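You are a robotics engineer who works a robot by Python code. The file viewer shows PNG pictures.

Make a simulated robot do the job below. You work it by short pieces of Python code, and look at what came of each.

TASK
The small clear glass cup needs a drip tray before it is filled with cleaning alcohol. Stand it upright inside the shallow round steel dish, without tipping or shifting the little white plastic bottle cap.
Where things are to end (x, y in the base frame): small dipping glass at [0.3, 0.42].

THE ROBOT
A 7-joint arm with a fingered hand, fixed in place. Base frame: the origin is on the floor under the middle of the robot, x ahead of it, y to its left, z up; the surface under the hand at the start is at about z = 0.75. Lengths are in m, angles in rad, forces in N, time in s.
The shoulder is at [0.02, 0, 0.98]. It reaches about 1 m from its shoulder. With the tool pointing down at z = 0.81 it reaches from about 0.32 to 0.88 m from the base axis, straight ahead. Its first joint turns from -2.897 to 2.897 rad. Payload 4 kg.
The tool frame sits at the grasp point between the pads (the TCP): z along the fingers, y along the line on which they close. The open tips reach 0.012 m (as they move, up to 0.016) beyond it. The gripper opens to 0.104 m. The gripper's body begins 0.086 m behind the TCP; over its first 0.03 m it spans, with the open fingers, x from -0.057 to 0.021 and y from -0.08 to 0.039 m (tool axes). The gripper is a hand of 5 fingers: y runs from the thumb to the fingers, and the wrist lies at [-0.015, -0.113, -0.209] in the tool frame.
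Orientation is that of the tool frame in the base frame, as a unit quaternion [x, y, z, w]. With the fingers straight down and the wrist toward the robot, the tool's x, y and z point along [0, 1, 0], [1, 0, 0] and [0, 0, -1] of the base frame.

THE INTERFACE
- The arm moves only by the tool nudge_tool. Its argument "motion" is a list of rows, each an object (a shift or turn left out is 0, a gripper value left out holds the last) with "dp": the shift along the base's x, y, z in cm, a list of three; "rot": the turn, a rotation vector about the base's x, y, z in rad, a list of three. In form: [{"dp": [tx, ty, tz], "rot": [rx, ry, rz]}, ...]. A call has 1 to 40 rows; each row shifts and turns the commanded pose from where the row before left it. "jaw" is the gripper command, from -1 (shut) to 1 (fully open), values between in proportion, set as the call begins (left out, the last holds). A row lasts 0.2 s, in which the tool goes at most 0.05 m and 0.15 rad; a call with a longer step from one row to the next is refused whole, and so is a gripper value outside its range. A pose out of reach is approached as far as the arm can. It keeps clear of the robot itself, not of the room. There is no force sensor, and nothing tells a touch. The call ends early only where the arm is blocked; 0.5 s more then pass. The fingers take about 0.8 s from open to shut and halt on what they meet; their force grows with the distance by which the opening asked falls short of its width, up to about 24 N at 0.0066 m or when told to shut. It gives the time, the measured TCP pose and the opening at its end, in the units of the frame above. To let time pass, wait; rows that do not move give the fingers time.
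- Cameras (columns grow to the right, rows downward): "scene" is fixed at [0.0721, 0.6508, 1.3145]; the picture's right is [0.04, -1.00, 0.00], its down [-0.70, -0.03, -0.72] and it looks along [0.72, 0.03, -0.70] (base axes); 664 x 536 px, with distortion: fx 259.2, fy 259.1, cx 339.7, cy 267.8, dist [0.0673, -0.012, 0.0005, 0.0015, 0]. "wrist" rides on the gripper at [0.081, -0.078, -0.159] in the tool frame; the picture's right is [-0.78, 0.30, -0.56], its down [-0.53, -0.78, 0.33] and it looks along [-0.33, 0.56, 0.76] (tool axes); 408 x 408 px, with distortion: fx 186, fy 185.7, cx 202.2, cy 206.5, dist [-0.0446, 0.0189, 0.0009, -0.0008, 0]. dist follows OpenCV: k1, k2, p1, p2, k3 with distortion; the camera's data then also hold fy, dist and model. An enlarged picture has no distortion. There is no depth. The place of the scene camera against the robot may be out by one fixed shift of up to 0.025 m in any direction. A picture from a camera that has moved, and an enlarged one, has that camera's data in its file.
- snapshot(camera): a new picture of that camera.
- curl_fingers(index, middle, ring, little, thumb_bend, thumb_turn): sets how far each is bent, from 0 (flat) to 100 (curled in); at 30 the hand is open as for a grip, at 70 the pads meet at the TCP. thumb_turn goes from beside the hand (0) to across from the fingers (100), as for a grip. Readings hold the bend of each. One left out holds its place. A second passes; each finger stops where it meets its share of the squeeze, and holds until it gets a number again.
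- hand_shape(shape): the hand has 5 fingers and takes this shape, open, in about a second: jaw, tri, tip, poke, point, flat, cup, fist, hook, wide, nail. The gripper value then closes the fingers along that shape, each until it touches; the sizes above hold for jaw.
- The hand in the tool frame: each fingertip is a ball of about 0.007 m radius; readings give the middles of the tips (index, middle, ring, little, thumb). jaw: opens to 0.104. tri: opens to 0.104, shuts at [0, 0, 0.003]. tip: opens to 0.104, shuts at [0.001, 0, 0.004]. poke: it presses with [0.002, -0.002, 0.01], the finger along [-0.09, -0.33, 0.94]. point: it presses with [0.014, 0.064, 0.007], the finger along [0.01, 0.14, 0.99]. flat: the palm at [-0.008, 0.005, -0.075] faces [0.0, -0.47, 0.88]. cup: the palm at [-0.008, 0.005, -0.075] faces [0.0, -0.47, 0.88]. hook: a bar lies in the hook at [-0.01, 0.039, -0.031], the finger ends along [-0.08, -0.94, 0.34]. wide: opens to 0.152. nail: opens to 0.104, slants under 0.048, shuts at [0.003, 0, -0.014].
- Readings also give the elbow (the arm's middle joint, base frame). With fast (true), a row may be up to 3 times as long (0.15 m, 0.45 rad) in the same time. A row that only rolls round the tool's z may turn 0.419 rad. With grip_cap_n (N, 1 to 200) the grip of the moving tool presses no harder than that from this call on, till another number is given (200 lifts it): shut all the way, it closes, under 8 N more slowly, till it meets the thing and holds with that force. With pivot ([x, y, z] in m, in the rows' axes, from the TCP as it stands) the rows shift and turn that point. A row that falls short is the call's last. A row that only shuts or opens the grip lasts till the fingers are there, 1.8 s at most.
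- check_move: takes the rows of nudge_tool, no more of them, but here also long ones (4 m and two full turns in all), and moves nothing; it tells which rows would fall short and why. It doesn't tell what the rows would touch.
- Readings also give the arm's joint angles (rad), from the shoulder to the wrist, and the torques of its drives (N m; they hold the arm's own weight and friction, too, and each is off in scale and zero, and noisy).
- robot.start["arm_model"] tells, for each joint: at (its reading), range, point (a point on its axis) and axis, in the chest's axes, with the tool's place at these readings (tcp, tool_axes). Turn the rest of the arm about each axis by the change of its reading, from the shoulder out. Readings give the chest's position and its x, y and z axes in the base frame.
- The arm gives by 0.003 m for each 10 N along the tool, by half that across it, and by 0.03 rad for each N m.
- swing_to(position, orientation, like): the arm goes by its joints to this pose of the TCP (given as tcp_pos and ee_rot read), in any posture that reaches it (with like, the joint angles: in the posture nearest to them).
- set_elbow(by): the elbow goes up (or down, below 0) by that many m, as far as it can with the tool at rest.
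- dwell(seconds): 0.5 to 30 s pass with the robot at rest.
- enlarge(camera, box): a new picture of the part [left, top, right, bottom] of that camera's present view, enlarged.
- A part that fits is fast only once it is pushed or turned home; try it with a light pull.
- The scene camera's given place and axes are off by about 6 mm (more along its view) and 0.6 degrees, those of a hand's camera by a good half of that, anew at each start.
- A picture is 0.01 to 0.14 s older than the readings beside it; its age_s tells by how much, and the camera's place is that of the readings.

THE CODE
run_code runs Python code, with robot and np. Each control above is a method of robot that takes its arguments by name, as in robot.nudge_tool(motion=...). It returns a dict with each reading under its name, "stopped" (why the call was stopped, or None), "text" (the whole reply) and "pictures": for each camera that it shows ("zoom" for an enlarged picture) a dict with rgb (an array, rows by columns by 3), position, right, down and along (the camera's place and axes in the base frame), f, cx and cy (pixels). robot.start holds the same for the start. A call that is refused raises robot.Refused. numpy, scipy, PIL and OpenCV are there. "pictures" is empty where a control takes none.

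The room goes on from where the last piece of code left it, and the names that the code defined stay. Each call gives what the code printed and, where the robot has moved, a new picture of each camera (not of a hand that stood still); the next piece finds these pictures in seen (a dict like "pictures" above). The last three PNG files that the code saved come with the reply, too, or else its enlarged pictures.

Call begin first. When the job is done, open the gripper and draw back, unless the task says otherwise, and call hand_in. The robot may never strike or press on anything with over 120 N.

Request:
begin()

```text
The code runs in /workdir/runs/start0.
clock: 0.0
tcp_pos: [0.3589, 0.4154, 1.036]
ee_rot: [0.708, 0.707, 0.0, -0.001]
grip_width: 0.1036
shape: jaw
bend: [30.0, 30.0, 30.0, 30.0, 30.0, 97.0]
fingertips: [[0.0063, 0.0578, 0.0032], [-0.0105, 0.059, 0.0042], [-0.0278, 0.0594, 0.0001], [-0.0439, 0.0578, -0.0191], [0.0001, -0.0585, 0.0014]]
joint angles: [-1.672, 0.326, -0.777, 1.593, -0.361, 0.953, 1.126]
joint torques: [-0.03, -12.37, -2.88, -9.54, -0.55, -0.43, 0.16]
elbow: [0.0092, 0.1203, 1.3411]
chest position: [-0.0009, 0.0004, 0.9802]
chest axes: [[1.0, 0.0, 0.0], [0.0, 1.0, 0.0], [0.0, 0.0, 1.0]]
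at 0 s; pictures: scene, wrist
```

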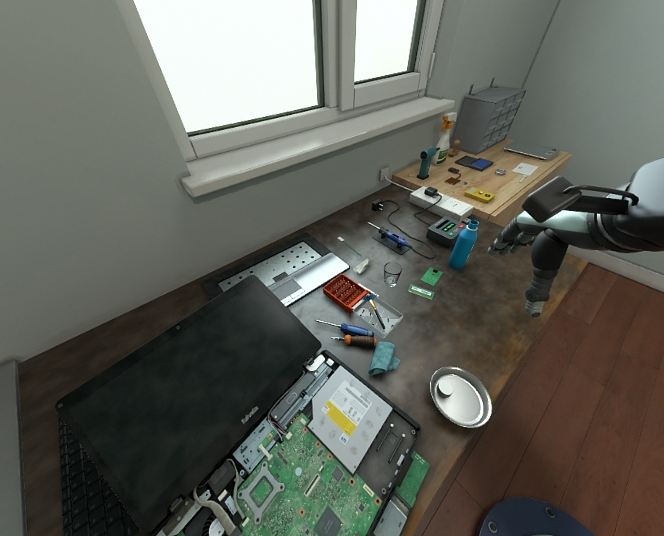

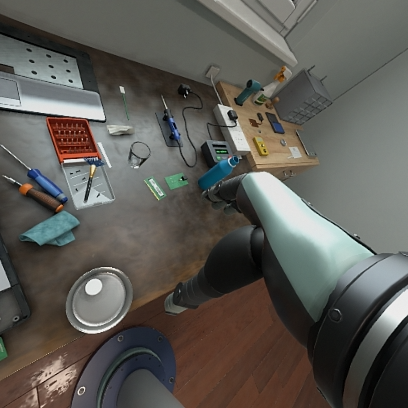

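```python
print(robot.start.keys())
for k,v in robot.start.items():
    if k not in('pictures','text'): print(k,v)
for c,p in robot.start['pictures'].items():
    print(c,{k:v for k,v in p.items() if k!='rgb'})
z1=robot.enlarge(camera='scene',box=[410,345,510,445])
z2=robot.enlarge(camera='scene',box=[350,235,440,325])
z3=robot.enlarge(camera='wrist',box=[55,255,145,345])
print(z1['text'])
for z in (z1,z2,z3):
    print({k:(v if k!='rgb' else v.shape) for k,v in z['pictures']['zoom'].items()})
```

```text
dict_keys(['stopped', 'text', 'clock', 'tcp_pos', 'ee_rot', 'grip_width', 'shape', 'bend', 'fingertips', 'joint angles', 'joint torques', 'elbow', 'chest position', 'chest axes', 'pictures', 'arm_model'])
stopped None
clock 0.0
tcp_pos [0.3589, 0.4154, 1.036]
ee_rot [0.708, 0.707, 0.0, -0.001]
grip_width 0.1036
shape jaw
bend [30.0, 30.0, 30.0, 30.0, 30.0, 97.0]
fingertips [[0.0063, 0.0578, 0.0032], [-0.0105, 0.059, 0.0042], [-0.0278, 0.0594, 0.0001], [-0.0439, 0.0578, -0.0191], [0.0001, -0.0585, 0.0014]]
joint angles [-1.672, 0.326, -0.777, 1.593, -0.361, 0.953, 1.126]
joint torques [-0.03, -12.37, -2.88, -9.54, -0.55, -0.43, 0.16]
elbow [0.0092, 0.1203, 1.3411]
chest position [-0.0009, 0.0004, 0.9802]
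chest axes [[1.0, 0.0, 0.0], [0.0, 1.0, 0.0], [0.0, 0.0, 1.0]]
arm_model {'at': [-1.67272, 0.32707, -0.77615, 1.59279, -0.36128, 0.95365, 1.12591], 'range': [[-2.86234, 2.86234], [-1.46608, 2.05949], [-2.56563, 2.56563], [0.03491, 2.6529], [-2.86234, 2.86234], [-2.00713, 2.00713], [-3.00197, 3.00197]], 'point': [[0.02, 0.0, -0.19], [0.02, 0.0, 0.0], [0.0163, 0.0364, 0.108], [0.0076, 0.1215, 0.3598], [0.084, 0.211, 0.3294], [0.2465, 0.4013, 0.2648], [0.2886, 0.4013, 0.2089]], 'axis': [[0.0, 0.0, -1.0], [-0.9948, -0.1017, 0.0], [-0.0327, 0.3197, 0.947], [-0.7774, 0.5873, -0.2251], [0.6287, 0.7364, -0.2501], [-0.7206, 0.4306, -0.5435], [0.6024, 0.0005, -0.7982]], 'slides': [False, False, False, False, False, False, False], 'tcp': [0.3601, 0.4164, 0.0557], 'tool_axes': [[-0.0001, 1.0, 0.0006], [1.0, 0.0001, 0.0007], [0.0007, 0.0006, -1.0]]}
scene {'position': array([0.0721, 0.6508, 1.3145]), 'right': array([ 0.0384, -0.9993,  0.    ]), 'down': array([-0.6963, -0.0267, -0.7173]), 'along': array([ 0.7168,  0.0275, -0.6968]), 'f': 259.2, 'cx': 339.7, 'cy': 267.8, 'fy': 259.1, 'dist': array([ 0.0673, -0.012 ,  0.0005,  0.0015,  0.    ]), 'model': 'radial', 'age_s': 0.114}
wrist {'position': array([0.2805, 0.4982, 1.1939]), 'right': array([ 0.2957, -0.7763,  0.5566]), 'down': array([-0.7759, -0.5351, -0.334 ]), 'along': array([ 0.5572, -0.3332, -0.7606]), 'f': 186.0, 'cx': 202.2, 'cy': 206.5, 'fy': 185.7, 'dist': array([-0.0446,  0.0189,  0.0009, -0.0008,  0.    ]), 'model': 'radial', 'age_s': 0.134}
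5.54 times; it has an f, cx and cy of its own
{'position': array([0.0721, 0.6508, 1.3145]), 'right': array([ 0.0384, -0.9993,  0.    ]), 'down': array([-0.6963, -0.0267, -0.7173]), 'along': array([ 0.7168,  0.0275, -0.6968]), 'f': 1435.1, 'cx': -312.2, 'cy': -413.9, 'age_s': 0.114, 'rgb': (536, 664, 3)}
{'position': array([0.0721, 0.6508, 1.3145]), 'right': array([ 0.0384, -0.9993,  0.    ]), 'down': array([-0.6963, -0.0267, -0.7173]), 'along': array([ 0.7168,  0.0275, -0.6968]), 'f': 1548.0, 'cx': 5.2, 'cy': 195.8, 'age_s': 0.114, 'rgb': (536, 664, 3)}
{'position': array([0.2805, 0.4982, 1.1939]), 'right': array([ 0.2957, -0.7763,  0.5566]), 'down': array([-0.7759, -0.5351, -0.334 ]), 'along': array([ 0.5572, -0.3332, -0.7606]), 'f': 815.4, 'cx': 659.9, 'cy': -214.1, 'age_s': 0.134, 'rgb': (408, 408, 3)}
at 0 s; pictures: 002_zoom.png, 003_zoom.png, 004_zoom.png
```

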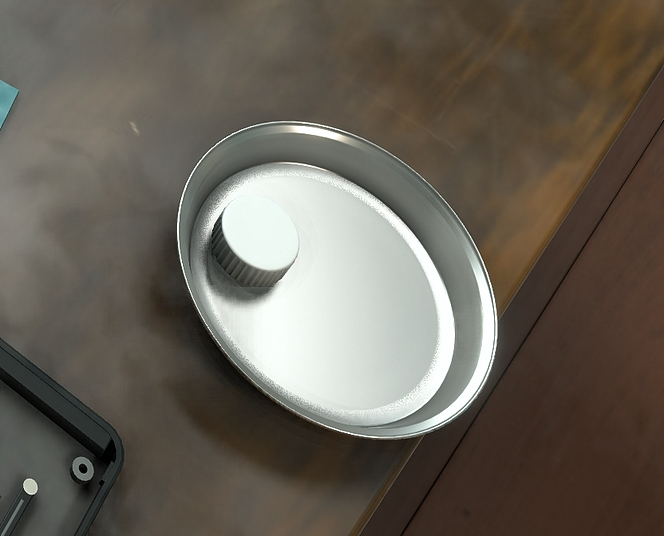

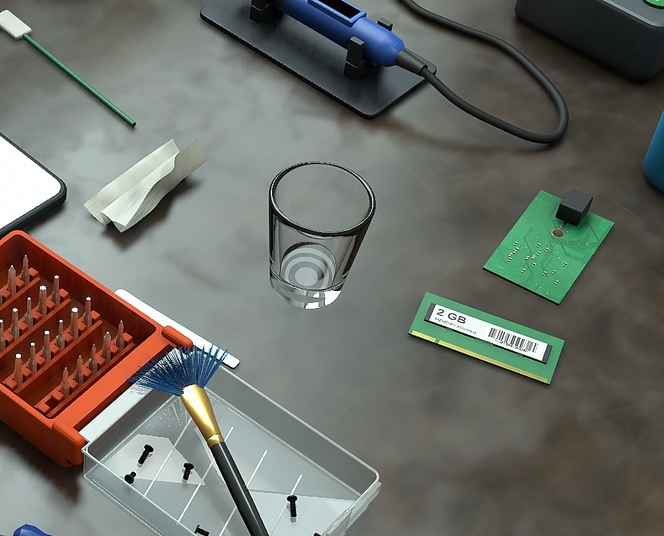

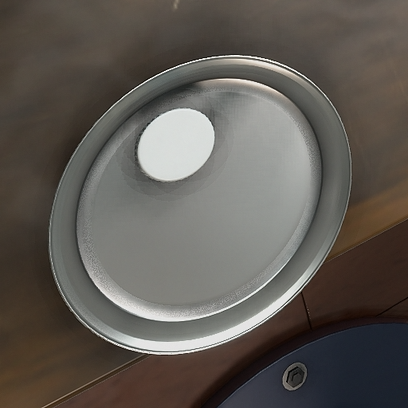

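```python
import cv2
from PIL import Image
from scipy.spatial.transform import Rotation as Rot
from scipy.optimize import least_squares
np.set_printoptions(precision=4,suppress=True)
def ray(p,u,v):
    if 'dist' in p and p.get('dist') is not None:
        K=np.array([[p['f'],0,p['cx']],[0,p.get('fy',p['f']),p['cy']],[0,0,1]])
        x,y=cv2.undistortPoints(np.array([[[u,v]]],float),K,np.array(p['dist'],float))[0,0]
    else:
        x,y=(u-p['cx'])/p['f'],(v-p['cy'])/p['f']
    d=x*np.array(p['right'])+y*np.array(p['down'])+np.array(p['along'])
    return np.array(p['position']),d/np.linalg.norm(d)
def onz(p,u,v,z):
    o,d=ray(p,u,v); return o+d*(z-o[2])/d[2]
def proj(p,X):
    X=np.atleast_2d(X)-p['position']
    c=np.stack([X@p['right'],X@p['down'],X@p['along']],1)
    if 'dist' in p and p.get('dist') is not None:
        K=np.array([[p['f'],0,p['cx']],[0,p.get('fy',p['f']),p['cy']],[0,0,1]])
        return cv2.projectPoints(c,np.zeros(3),np.zeros(3),K,np.array(p['dist'],float))[0][:,0]
    return np.stack([p['cx']+p['f']*c[:,0]/c[:,2],p['cy']+p['f']*c[:,1]/c[:,2]],1)
def tri(*rs):
    A=np.zeros((3,3));b=np.zeros(3)
    for o,d in rs:
        M=np.eye(3)-np.outer(d,d);A+=M;b+=M@o
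    X=np.linalg.solve(A,b)
    return X,[np.linalg.norm(np.cross(X-o,d)) for o,d in rs]
Z1,Z2,Z3=[z['pictures']['zoom'] for z in (z1,z2,z3)]
print('cap top',tri(ray(Z1,260,233),ray(Z3,176,145)))
z4=robot.enlarge(camera='wrist',box=[105,120,175,190]);Z4=z4['pictures']['zoom']
print({k:v for k,v in Z4.items() if k!='rgb'})
```

```text
cap top (array([0.2902, 0.4585, 0.7904]), [np.float64(0.005524107932175327), np.float64(0.005524107932175163)])
{'position': array([0.2805, 0.4982, 1.1939]), 'right': array([ 0.2957, -0.7763,  0.5566]), 'down': array([-0.7759, -0.5351, -0.334 ]), 'along': array([ 0.5572, -0.3332, -0.7606]), 'f': 1057.4, 'cx': 562.3, 'cy': 501.8, 'age_s': 0.134}
at 0 s; pictures: 005_zoom.png
```

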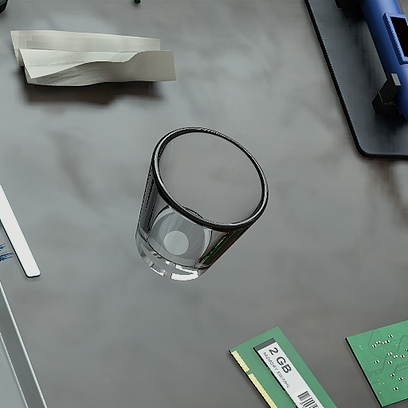

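```python
print('rim',tri(ray(Z2,322,197),ray(Z4,210,178)))
print('base',tri(ray(Z2,307,285),ray(Z4,173,250)))
for z in (0.75,):
    print(onz(Z2,307,285,z),onz(Z4,173,250,z))
print('ram corner',tri(ray(Z2,408,334),ray(Z4,229,350)), onz(Z2,408,334,.75),onz(Z4,229,350,.75))
print('dish',tri(ray(Z1,337,280),ray(Z3,201,205)))
for z in (.77,.78):
  P=np.array([onz(Z3,u,v,z) for u,v in [(49,240),(110,342),(160,354),(260,322),(352,180),(320,88),(235,55),(130,92)]])
  r=least_squares(lambda q:np.hypot(P[:,0]-q[0],P[:,1]-q[1])-q[2],[.3,.4,.05]);print(z,r.x,r.fun)
  print(onz(Z3,176,145,z))
for z in (.80,.81):
  P=np.array([onz(Z4,u,v,z) for u,v in [(152,162),(165,136),(194,126),(240,143),(269,195),(256,221),(226,231),(175,209)]])
  r=least_squares(lambda q:np.hypot(P[:,0]-q[0],P[:,1]-q[1])-q[2],[.6,.4,.05]);print(z,r.x,r.fun)
Image.fromarray(robot.start['pictures']['scene']['rgb']).resize((1328,1072),Image.LANCZOS).save('s.png')
Image.fromarray(robot.start['pictures']['wrist']['rgb']).resize((1020,1020),Image.LANCZOS).save('w.png')
```

```text
rim (array([0.5621, 0.5331, 0.8473]), [np.float64(0.0037179262528507064), np.float64(0.003717926252850533)])
base (array([0.5643, 0.5323, 0.7895]), [np.float64(0.004702491184241826), np.float64(0.004702491184241798)])
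[0.5953 0.5217 0.75  ] [0.5977 0.5383 0.75  ]
ram corner (array([0.5389, 0.49  , 0.7868]), [np.float64(0.005308511763055687), np.float64(0.005308511763055708)]) [0.5652 0.4765 0.75  ] [0.5681 0.4924 0.75  ]
dish (array([0.2741, 0.4378, 0.7932]), [np.float64(0.006460871962442712), np.float64(0.0064608719624427565)])
0.77 [0.2831 0.4373 0.0559] [ 0.      0.0003  0.0003 -0.0008  0.0003  0.0001 -0.     -0.0003]
[0.2942 0.4612 0.77  ]
0.78 [0.283  0.4387 0.0546] [ 0.      0.0003  0.0003 -0.0008  0.0003  0.0001 -0.     -0.0003]
[0.2939 0.462  0.78  ]
0.8 [0.6063 0.5392 0.026 ] [-0.0003 -0.0004  0.0004  0.0004 -0.0004 -0.0004  0.0005  0.0003]
0.81 [0.598  0.5381 0.0253] [-0.0003 -0.0004  0.0004  0.0004 -0.0004 -0.0004  0.0005  0.0003]
at 0 s; pictures: s.png, w.png
```

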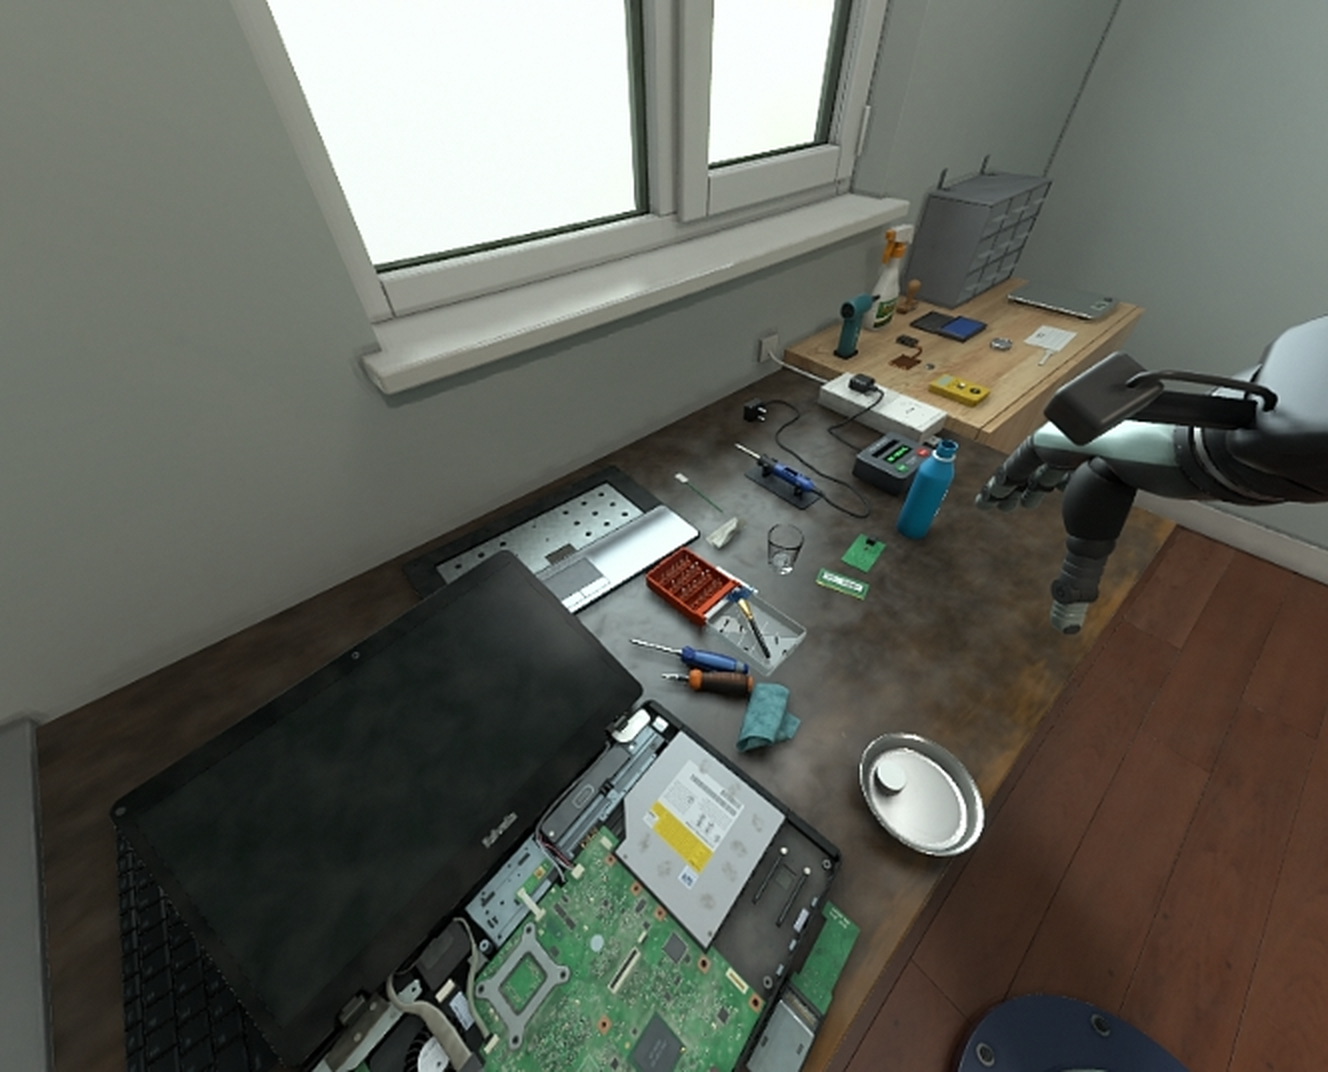

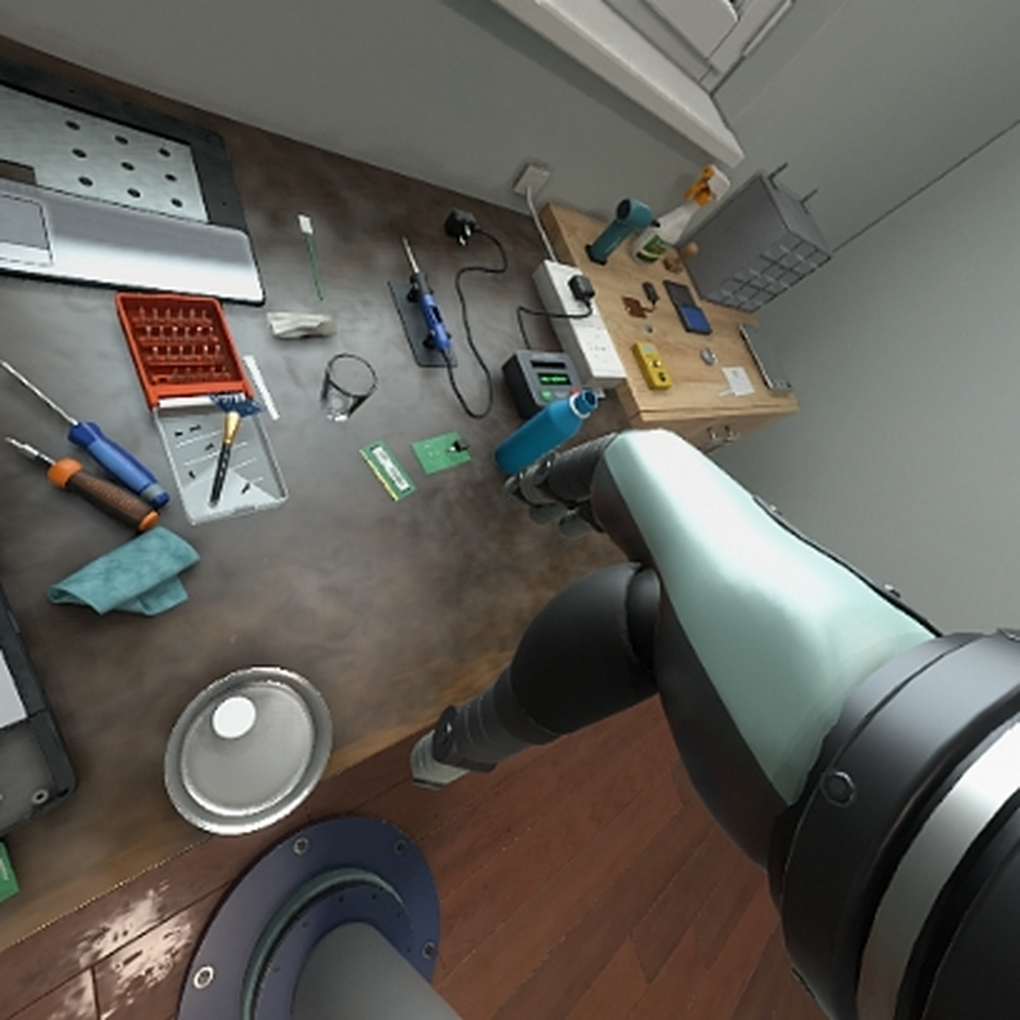

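```python
state={'pos':np.array(robot.start['tcp_pos']),'R':Rot.from_quat(robot.start['ee_rot'])}
R0=Rot.from_matrix(np.array([[0,1,0],[1,0,0],[0,0,-1]]).T)
def Ryaw(deg): return Rot.from_euler('z',deg,degrees=True)*R0
last=robot.start
def rows_to(pos,R=None,step=0.03,rstep=0.1):
    pos=np.array(pos,float); R=R if R is not None else state['R']
    dp=pos-state['pos']; rv=(R*state['R'].inv()).as_rotvec()
    n=int(max(1,np.ceil(np.linalg.norm(dp)/step),np.ceil(np.linalg.norm(rv)/rstep)))
    return [{'dp':list(map(float,dp*100/n)),'rot':list(map(float,rv/n))} for _ in range(n)],pos,R
def show(r):
    print('stopped',r['stopped'],'| tcp',r['tcp_pos'],'rot',r['ee_rot'],'w',r['grip_width'],'q',r['joint angles'],'elbow',r['elbow'])
def goto(pos,R=None,step=0.03,rstep=0.1,**kw):
    global last
    rows,pos,R=rows_to(pos,R,step,rstep)
    r=robot.nudge_tool(motion=rows,**kw); last=r
    if r['stopped']:
        print(r['text']); state['pos']=np.array(r['tcp_pos']); state['R']=Rot.from_quat(r['ee_rot'])
    else:
        state['pos']=pos; state['R']=R
    show(r); return r
def zoom_at(cam,p,X,half):
    u,v=proj(p,X)[0]
    H,W=p['rgb'].shape[:2]
    box=[int(max(0,u-half)),int(max(0,v-half)),int(min(W,u+half)),int(min(H,v+half))]
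    r=robot.enlarge(camera=cam,box=box)
    z=r['pictures']['zoom']; z['tcp']=np.array(last['tcp_pos']); z['quat']=np.array(last['ee_rot'])
    return z
for z in (Z3,Z4): z['tcp']=np.array(robot.start['tcp_pos']); z['quat']=np.array(robot.start['ee_rot'])
DV=[Z3];GV=[Z4]
dish=np.array([.283,.437,.765]);glass=np.array([.597,.538,.78])
rows,_,_=rows_to([0.50,0.50,0.97],Ryaw(20))
print(robot.check_move(motion=rows)['text'])
r=goto([0.50,0.50,0.97],Ryaw(20))
robot.dwell(seconds=0.5)
p=robot.snapshot(camera='wrist')['pictures']['wrist']
GV.append(zoom_at('wrist',p,glass,36))
print(proj(p,dish))
DV.append(zoom_at('wrist',p,dish,50))
```

```text
every row is in reach
fingertips at the last pose, as now bent (base frame): [[0.553, 0.527, 0.967], [0.56, 0.511, 0.966], [0.566, 0.495, 0.97], [0.569, 0.48, 0.989], [0.446, 0.481, 0.968]]
stopped None | tcp [0.5007, 0.4994, 0.9693] rot [0.573, 0.82, 0.0, 0.001] w 0.1037 q [-1.134, 0.663, -0.449, 1.236, -0.04, 0.712, 0.524] elbow [0.1192, 0.2121, 1.2803]
[[ 33.3417 439.5267]]
at 2 s; pictures: scene, wrist, 010_zoom.png, 011_zoom.png
```

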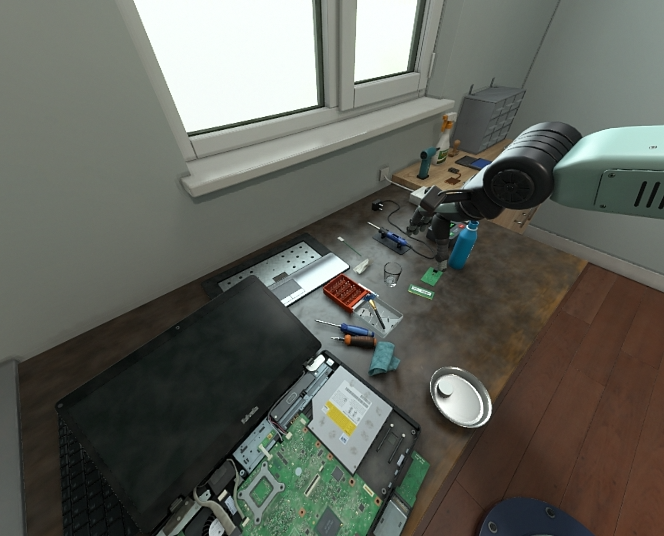

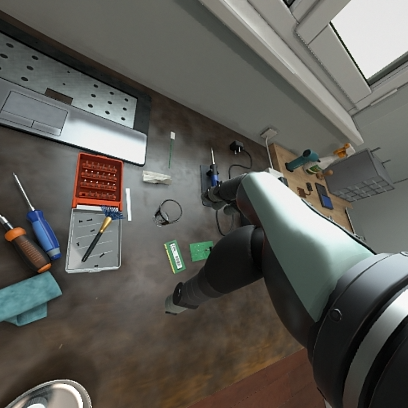

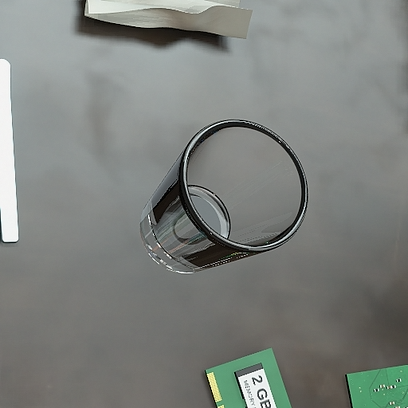

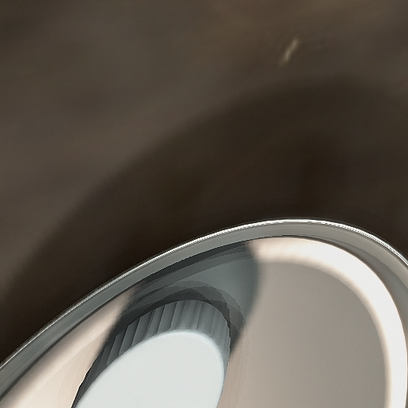

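```python
DV.pop()
S0=robot.start['pictures']['scene']
print('bottle',onz(S0,456,263,.75))
def view(pos,R,targets):
    goto(pos,R); 
    global last
    last=robot.dwell(seconds=0.5)
    p=robot.snapshot(camera='wrist')['pictures']['wrist']
    p['tcp']=np.array(last['tcp_pos']);p['quat']=np.array(last['ee_rot'])
    WV.append(p)
    for L,X,h in targets:
        print(proj(p,X)); L.append(zoom_at('wrist',p,X,h))
WV=[]
view([0.63,0.53,0.92],Ryaw(10),[(GV,glass,40)])
view([0.56,0.58,0.92],Ryaw(55),[(GV,glass,40)])
```

```text
bottle [0.6886 0.309  0.75  ]
stopped None | tcp [0.633, 0.5288, 0.9187] rot [0.643, 0.766, 0.0, -0.001] w 0.1037 q [-0.913, 1.07, -0.436, 0.641, 0.026, 0.922, 0.618] elbow [0.2223, 0.2636, 1.1624]
[[135.3031 273.0702]]
stopped None | tcp [0.5607, 0.5808, 0.9204] rot [0.301, 0.954, 0.0, 0.001] w 0.1037 q [-0.764, 0.958, 0.026, 0.798, 0.133, 0.752, -0.255] elbow [0.2431, 0.216, 1.1996]
[[176.8139 279.695 ]]
at 7 s; pictures: scene, wrist, 016_zoom.png, 020_zoom.png
```

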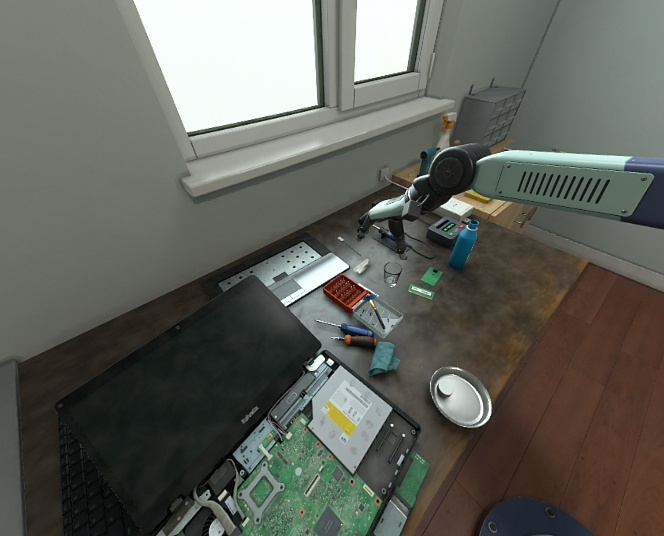

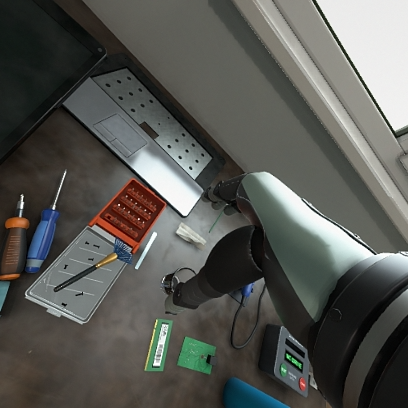

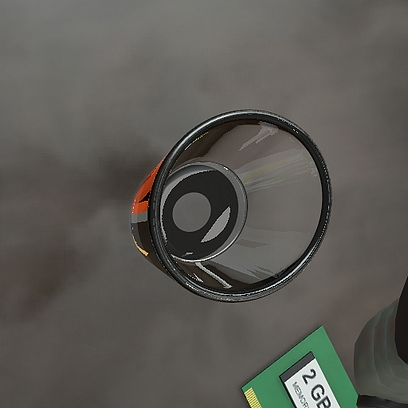

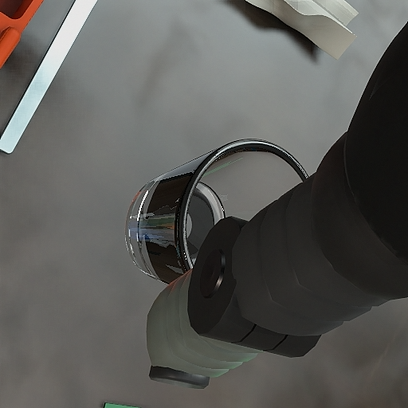

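```python
view([0.58,0.47,0.92],Ryaw(60),[(GV,glass,40)])
view([0.36,0.43,0.92],Ryaw(40),[(DV,dish,70)])
view([0.27,0.35,0.92],Ryaw(70),[(DV,dish,70)])
```

```text
stopped None | tcp [0.5853, 0.47, 0.9216] rot [0.26, 0.966, 0.003, 0.001] w 0.1037 q [-0.529, 0.801, 0.154, 1.086, 0.244, 0.677, -0.59] elbow [0.2561, 0.1396, 1.2464]
[[156.8648 217.9803]]
stopped None | tcp [0.3622, 0.4302, 0.9193] rot [0.421, 0.907, 0.002, 0.003] w 0.1037 q [-1.206, 0.335, -0.344, 1.845, -0.063, 0.34, 0.267] elbow [0.0631, 0.1164, 1.3395]
[[ 96.6928 276.5034]]
stopped None | tcp [0.271, 0.3506, 0.9216] rot [0.172, 0.985, 0.002, 0.003] w 0.1037 q [-0.614, 0.068, 0.204, 2.155, 0.649, 0.382, -0.953] elbow [0.039, 0.0151, 1.3589]
[[160.9924 213.3332]]
at 13 s; pictures: scene, wrist, 025_zoom.png, 029_zoom.png, 033_zoom.png
```

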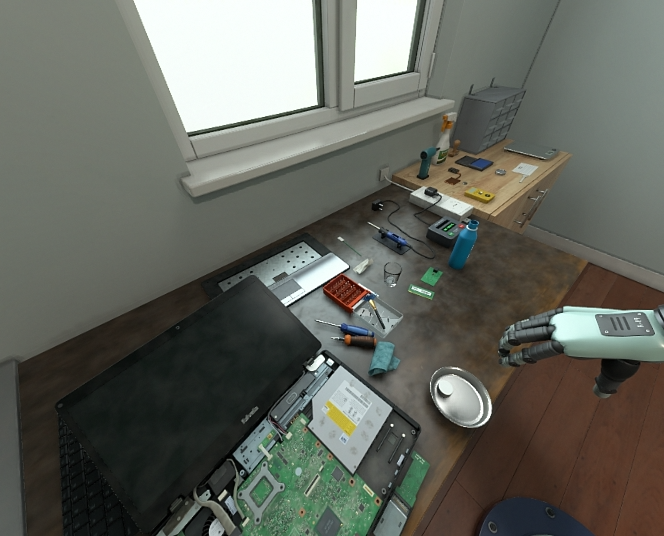

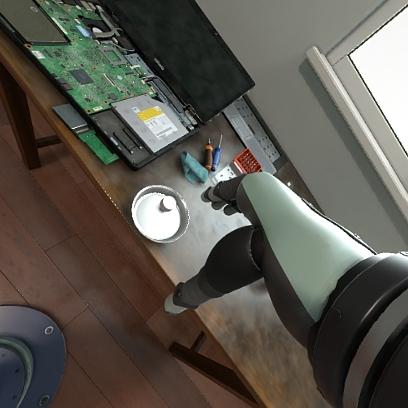

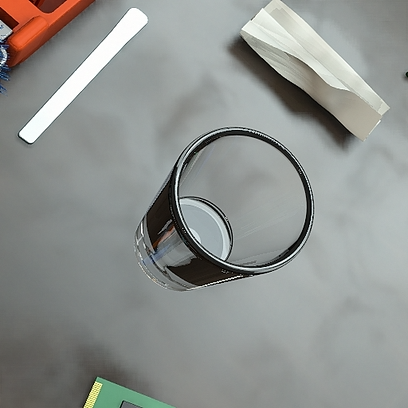

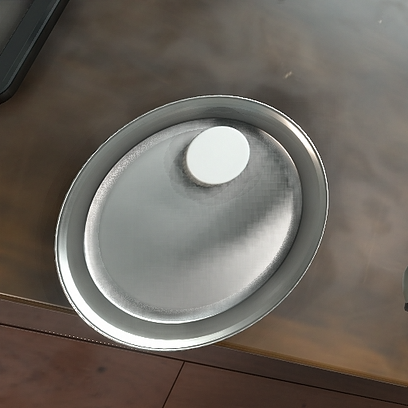

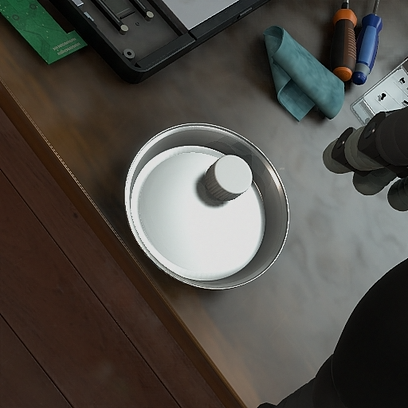

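```python
for z in GV+DV: print(z['tcp'],z['quat'],z['position'],z['f'])
def up(z,name,s=2.5,curves=()):
    im=cv2.resize(z['rgb'],None,fx=s,fy=s,interpolation=cv2.INTER_CUBIC)
    for c,col in curves:
        for u,v in c: cv2.circle(im,(int(round((u+.5)*s-.5)),int(round((v+.5)*s-.5))),1,col,-1)
    if name: Image.fromarray(im).save(name)
    return im
obs={'grim':[(GV[0],[(152,162),(165,136),(194,126),(240,143),(269,195),(256,221),(226,231),(175,209)]),
 (GV[1],[(179,178),(196,134),(233,119),(282,138),(308,191),(295,233),(250,252),(200,229)]),
 (GV[2],[(148,208),(180,138),(252,109),(310,135),(333,192),(305,264),(232,302),(172,274)]),
 (GV[4],[(169,190),(190,143),(233,127),(288,150),(314,210),(297,256),(250,275),(193,247)])],
 'drim':[(DV[0],[(49,240),(110,342),(160,354),(260,322),(352,180),(320,88),(235,55),(130,92)]),
 (DV[1],[(55,255),(100,145),(215,95),(295,123),(329,200),(285,299),(160,351),(85,323)]),
 (DV[2],[(124,196),(145,143),(195,123),(260,150),(290,217),(267,270),(218,289),(150,258)])],
 'cap':[(DV[0],[(138,152),(183,109),(214,136),(168,181)]),(DV[1],[(187,160),(222,126),(250,152),(214,186)]),(DV[2],[(214,172),(232,155),(252,177),(235,194)])]}
def corr(z,c):
    Rt=Rot.from_quat(z['quat']); dR=Rt*Rot.from_rotvec(c[3:6])*Rt.inv()
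    q=dict(z); q['position']=z['position']+Rt.apply(c[:3])
    for k in('right','down','along'): q[k]=dR.apply(z[k])
    return q
def res(x,obs):
    c=x[:6];out=[c[:3]/0.003*0.5,c[3:]/0.005*0.5]
    for i,k in enumerate(obs):
        q=x[6+4*i:10+4*i]
        for z,pts in obs[k]:
            zc=corr(z,c);P=np.array([onz(zc,u,v,q[2]) for u,v in pts])
            out.append((np.hypot(P[:,0]-q[0],P[:,1]-q[1])-q[3])*1000)
    return np.concatenate(out)
x0=np.r_[np.zeros(6),.597,.538,.81,.025,.283,.437,.77,.055,.294,.461,.77,.013]
s=least_squares(res,x0,args=(obs,));X=s.x
print(X[:6],X[6:].reshape(-1,4),np.round(s.fun,1))
def circ(q,n=90):
    t=np.linspace(0,2*np.pi,n,endpoint=False);return np.stack([q[0]+q[3]*np.cos(t),q[1]+q[3]*np.sin(t),np.full(n,q[2])],1)
ims=[up(z,None,1.5,[(proj(corr(z,X[:6]),circ(X[6:10])),(255,0,0))]) for z in (GV[0],GV[1],GV[2],GV[4])]
Image.fromarray(np.vstack([np.hstack(ims[:2]),np.hstack(ims[2:])])).save('g.png')
ims=[up(z,None,1.5,[(proj(corr(z,X[:6]),circ(X[10:14])),(255,0,0)),(proj(corr(z,X[:6]),circ(X[14:18],24)),(255,0,0))]) for z in DV]
Image.fromarray(np.hstack(ims)).save('d.png')
```

```text
[0.3589 0.4154 1.036 ] [ 0.708  0.707  0.    -0.001] [0.2805 0.4982 1.1939] 1057.4
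[0.5007 0.4994 0.9693] [0.573 0.82  0.    0.001] [0.3989 0.5489 1.1289] 1045.2
[0.6328 0.5291 0.9189] [ 0.643  0.766  0.002 -0.001] [0.5401 0.596  1.0783] 924.5
[0.5611 0.5808 0.9202] [0.302 0.953 0.002 0.   ] [0.4493 0.5632 1.0782] 927.4
[0.5853 0.4703 0.9216] [0.259 0.966 0.003 0.002] [0.4736 0.4422 1.0798] 937.9
[0.3589 0.4154 1.036 ] [ 0.708  0.707  0.    -0.001] [0.2805 0.4982 1.1939] 815.4
[0.3622 0.4303 0.9191] [0.422 0.907 0.001 0.002] [0.2485 0.4404 1.0786] 526.6
[0.2715 0.3506 0.9216] [0.172 0.985 0.003 0.002] [0.1663 0.3051 1.078 ] 531.8
[ 0.0008  0.0044 -0.0006  0.0042 -0.0101  0.0056] [[0.6008 0.5334 0.8097 0.025 ]
 [0.285  0.4345 0.7806 0.0549]
 [0.2965 0.4575 0.7797 0.0137]] [ 0.1  0.7 -0.1  0.4 -1.   0.6 -0.1 -0.6 -0.   0.1 -0.   0.1  1.   0.8
 -0.4 -0.3  0.   0.5  0.4 -0.  -0.5 -0.2  0.5  0.1 -0.5 -0.3  0.1 -0.5
  0.3  0.  -0.1 -0.   0.1  0.2  0.1  0.2 -0.2 -0.8  0.2 -0.2 -0.4 -1.7
 -0.4 -0.   0.3  0.3 -0.1 -0.4 -0.8 -0.6  0.7  1.2  0.8  0.8  0.6  0.7
  0.2 -0.1  0.5 -0.5 -0.6 -0.2  0.3  0.3 -0.7 -0.6 -0.7 -0.5  0.5  1.3
  0.3  0.5 -0.3 -0.4]
at 13 s; pictures: g.png, d.png
```

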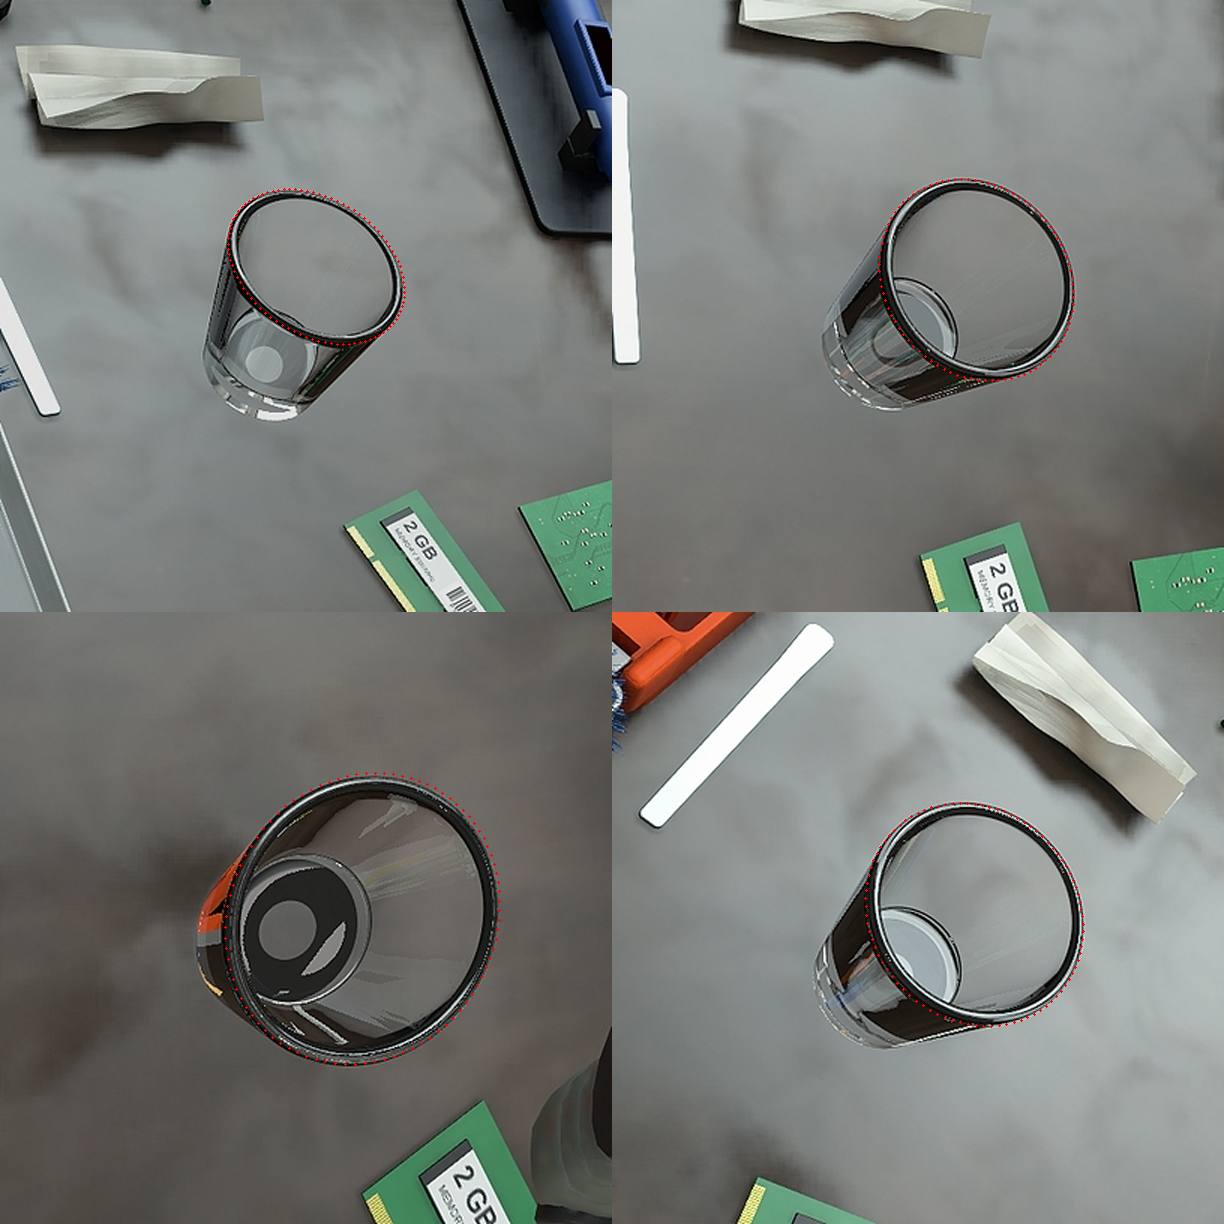

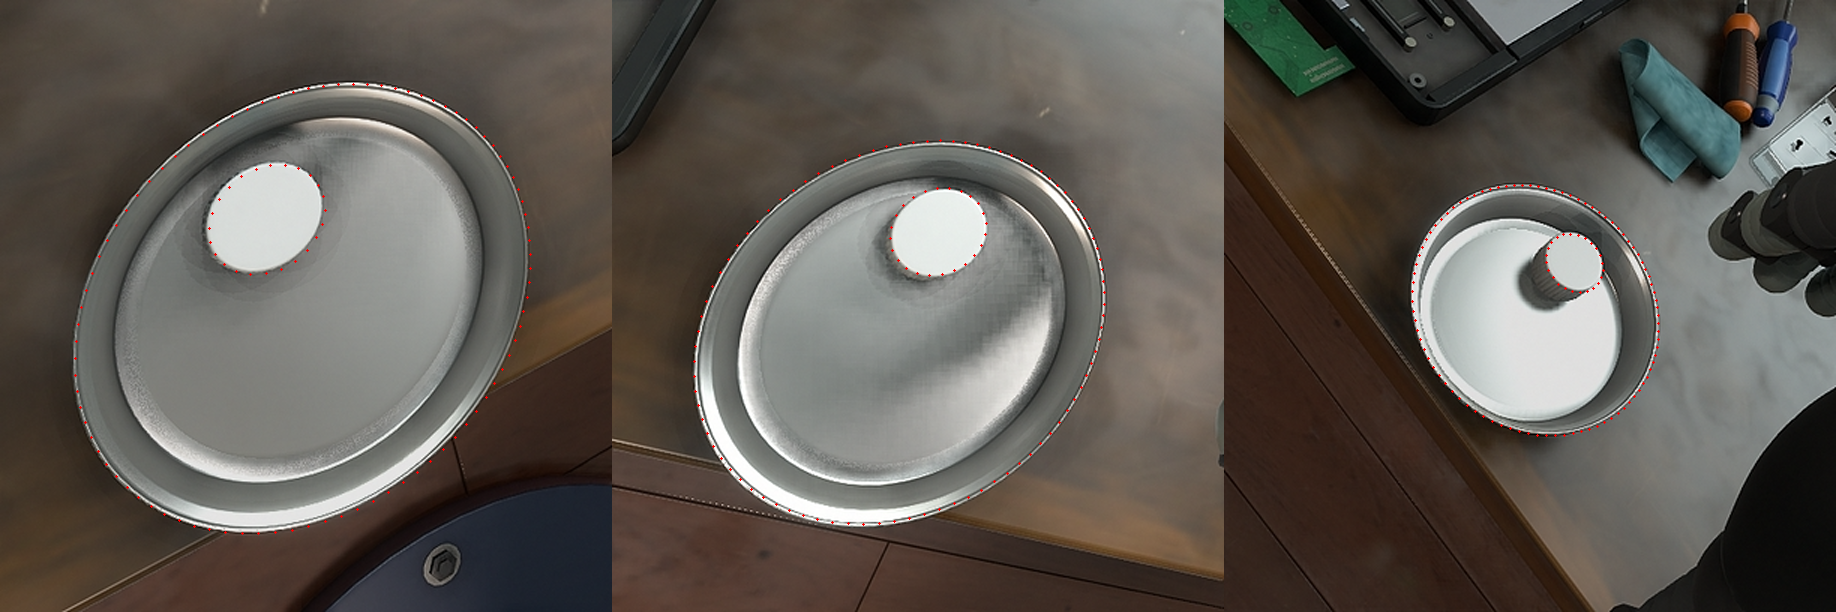

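```python
dish=np.array([.285,.4345,.768])
view([0.30,0.38,0.87],Ryaw(20),[(DV,dish,50)])
view([0.37,0.39,0.87],Ryaw(70),[(DV,dish,56)])
view([0.33,0.37,0.87],Ryaw(-20),[(DV,dish,56)])
ims=[up(z,'dv%d.png'%i,2.5,[(proj(corr(z,X[:6]),circ(X[10:14])),(255,0,0)),(proj(corr(z,X[:6]),circ(X[14:18],24)),(255,0,0))]) for i,z in enumerate(DV[3:])]
```

```text
stopped None | tcp [0.3011, 0.3797, 0.8693] rot [0.574, 0.819, 0.001, 0.0] w 0.1037 q [-1.642, 0.335, -0.653, 2.075, -0.634, 0.356, 1.271] elbow [0.0106, 0.1229, 1.3394]
[[128.1639 233.7101]]
stopped None | tcp [0.3707, 0.3911, 0.8692] rot [0.173, 0.985, 0.0, 0.002] w 0.1037 q [-0.054, 0.522, 0.815, 1.906, -0.215, 0.284, -0.349] elbow [0.208, 0.0088, 1.3109]
[[104.5041 212.9907]]
stopped None | tcp [0.3302, 0.3684, 0.8692] rot [0.819, 0.573, 0.001, 0.001] w 0.1037 q [-1.751, 0.555, -0.82, 1.868, -0.349, 0.773, 1.625] elbow [-0.0183, 0.1995, 1.3017]
[[106.6966 286.9968]]
at 23 s; pictures: scene, wrist, dv0.png, dv1.png, dv2.png
```

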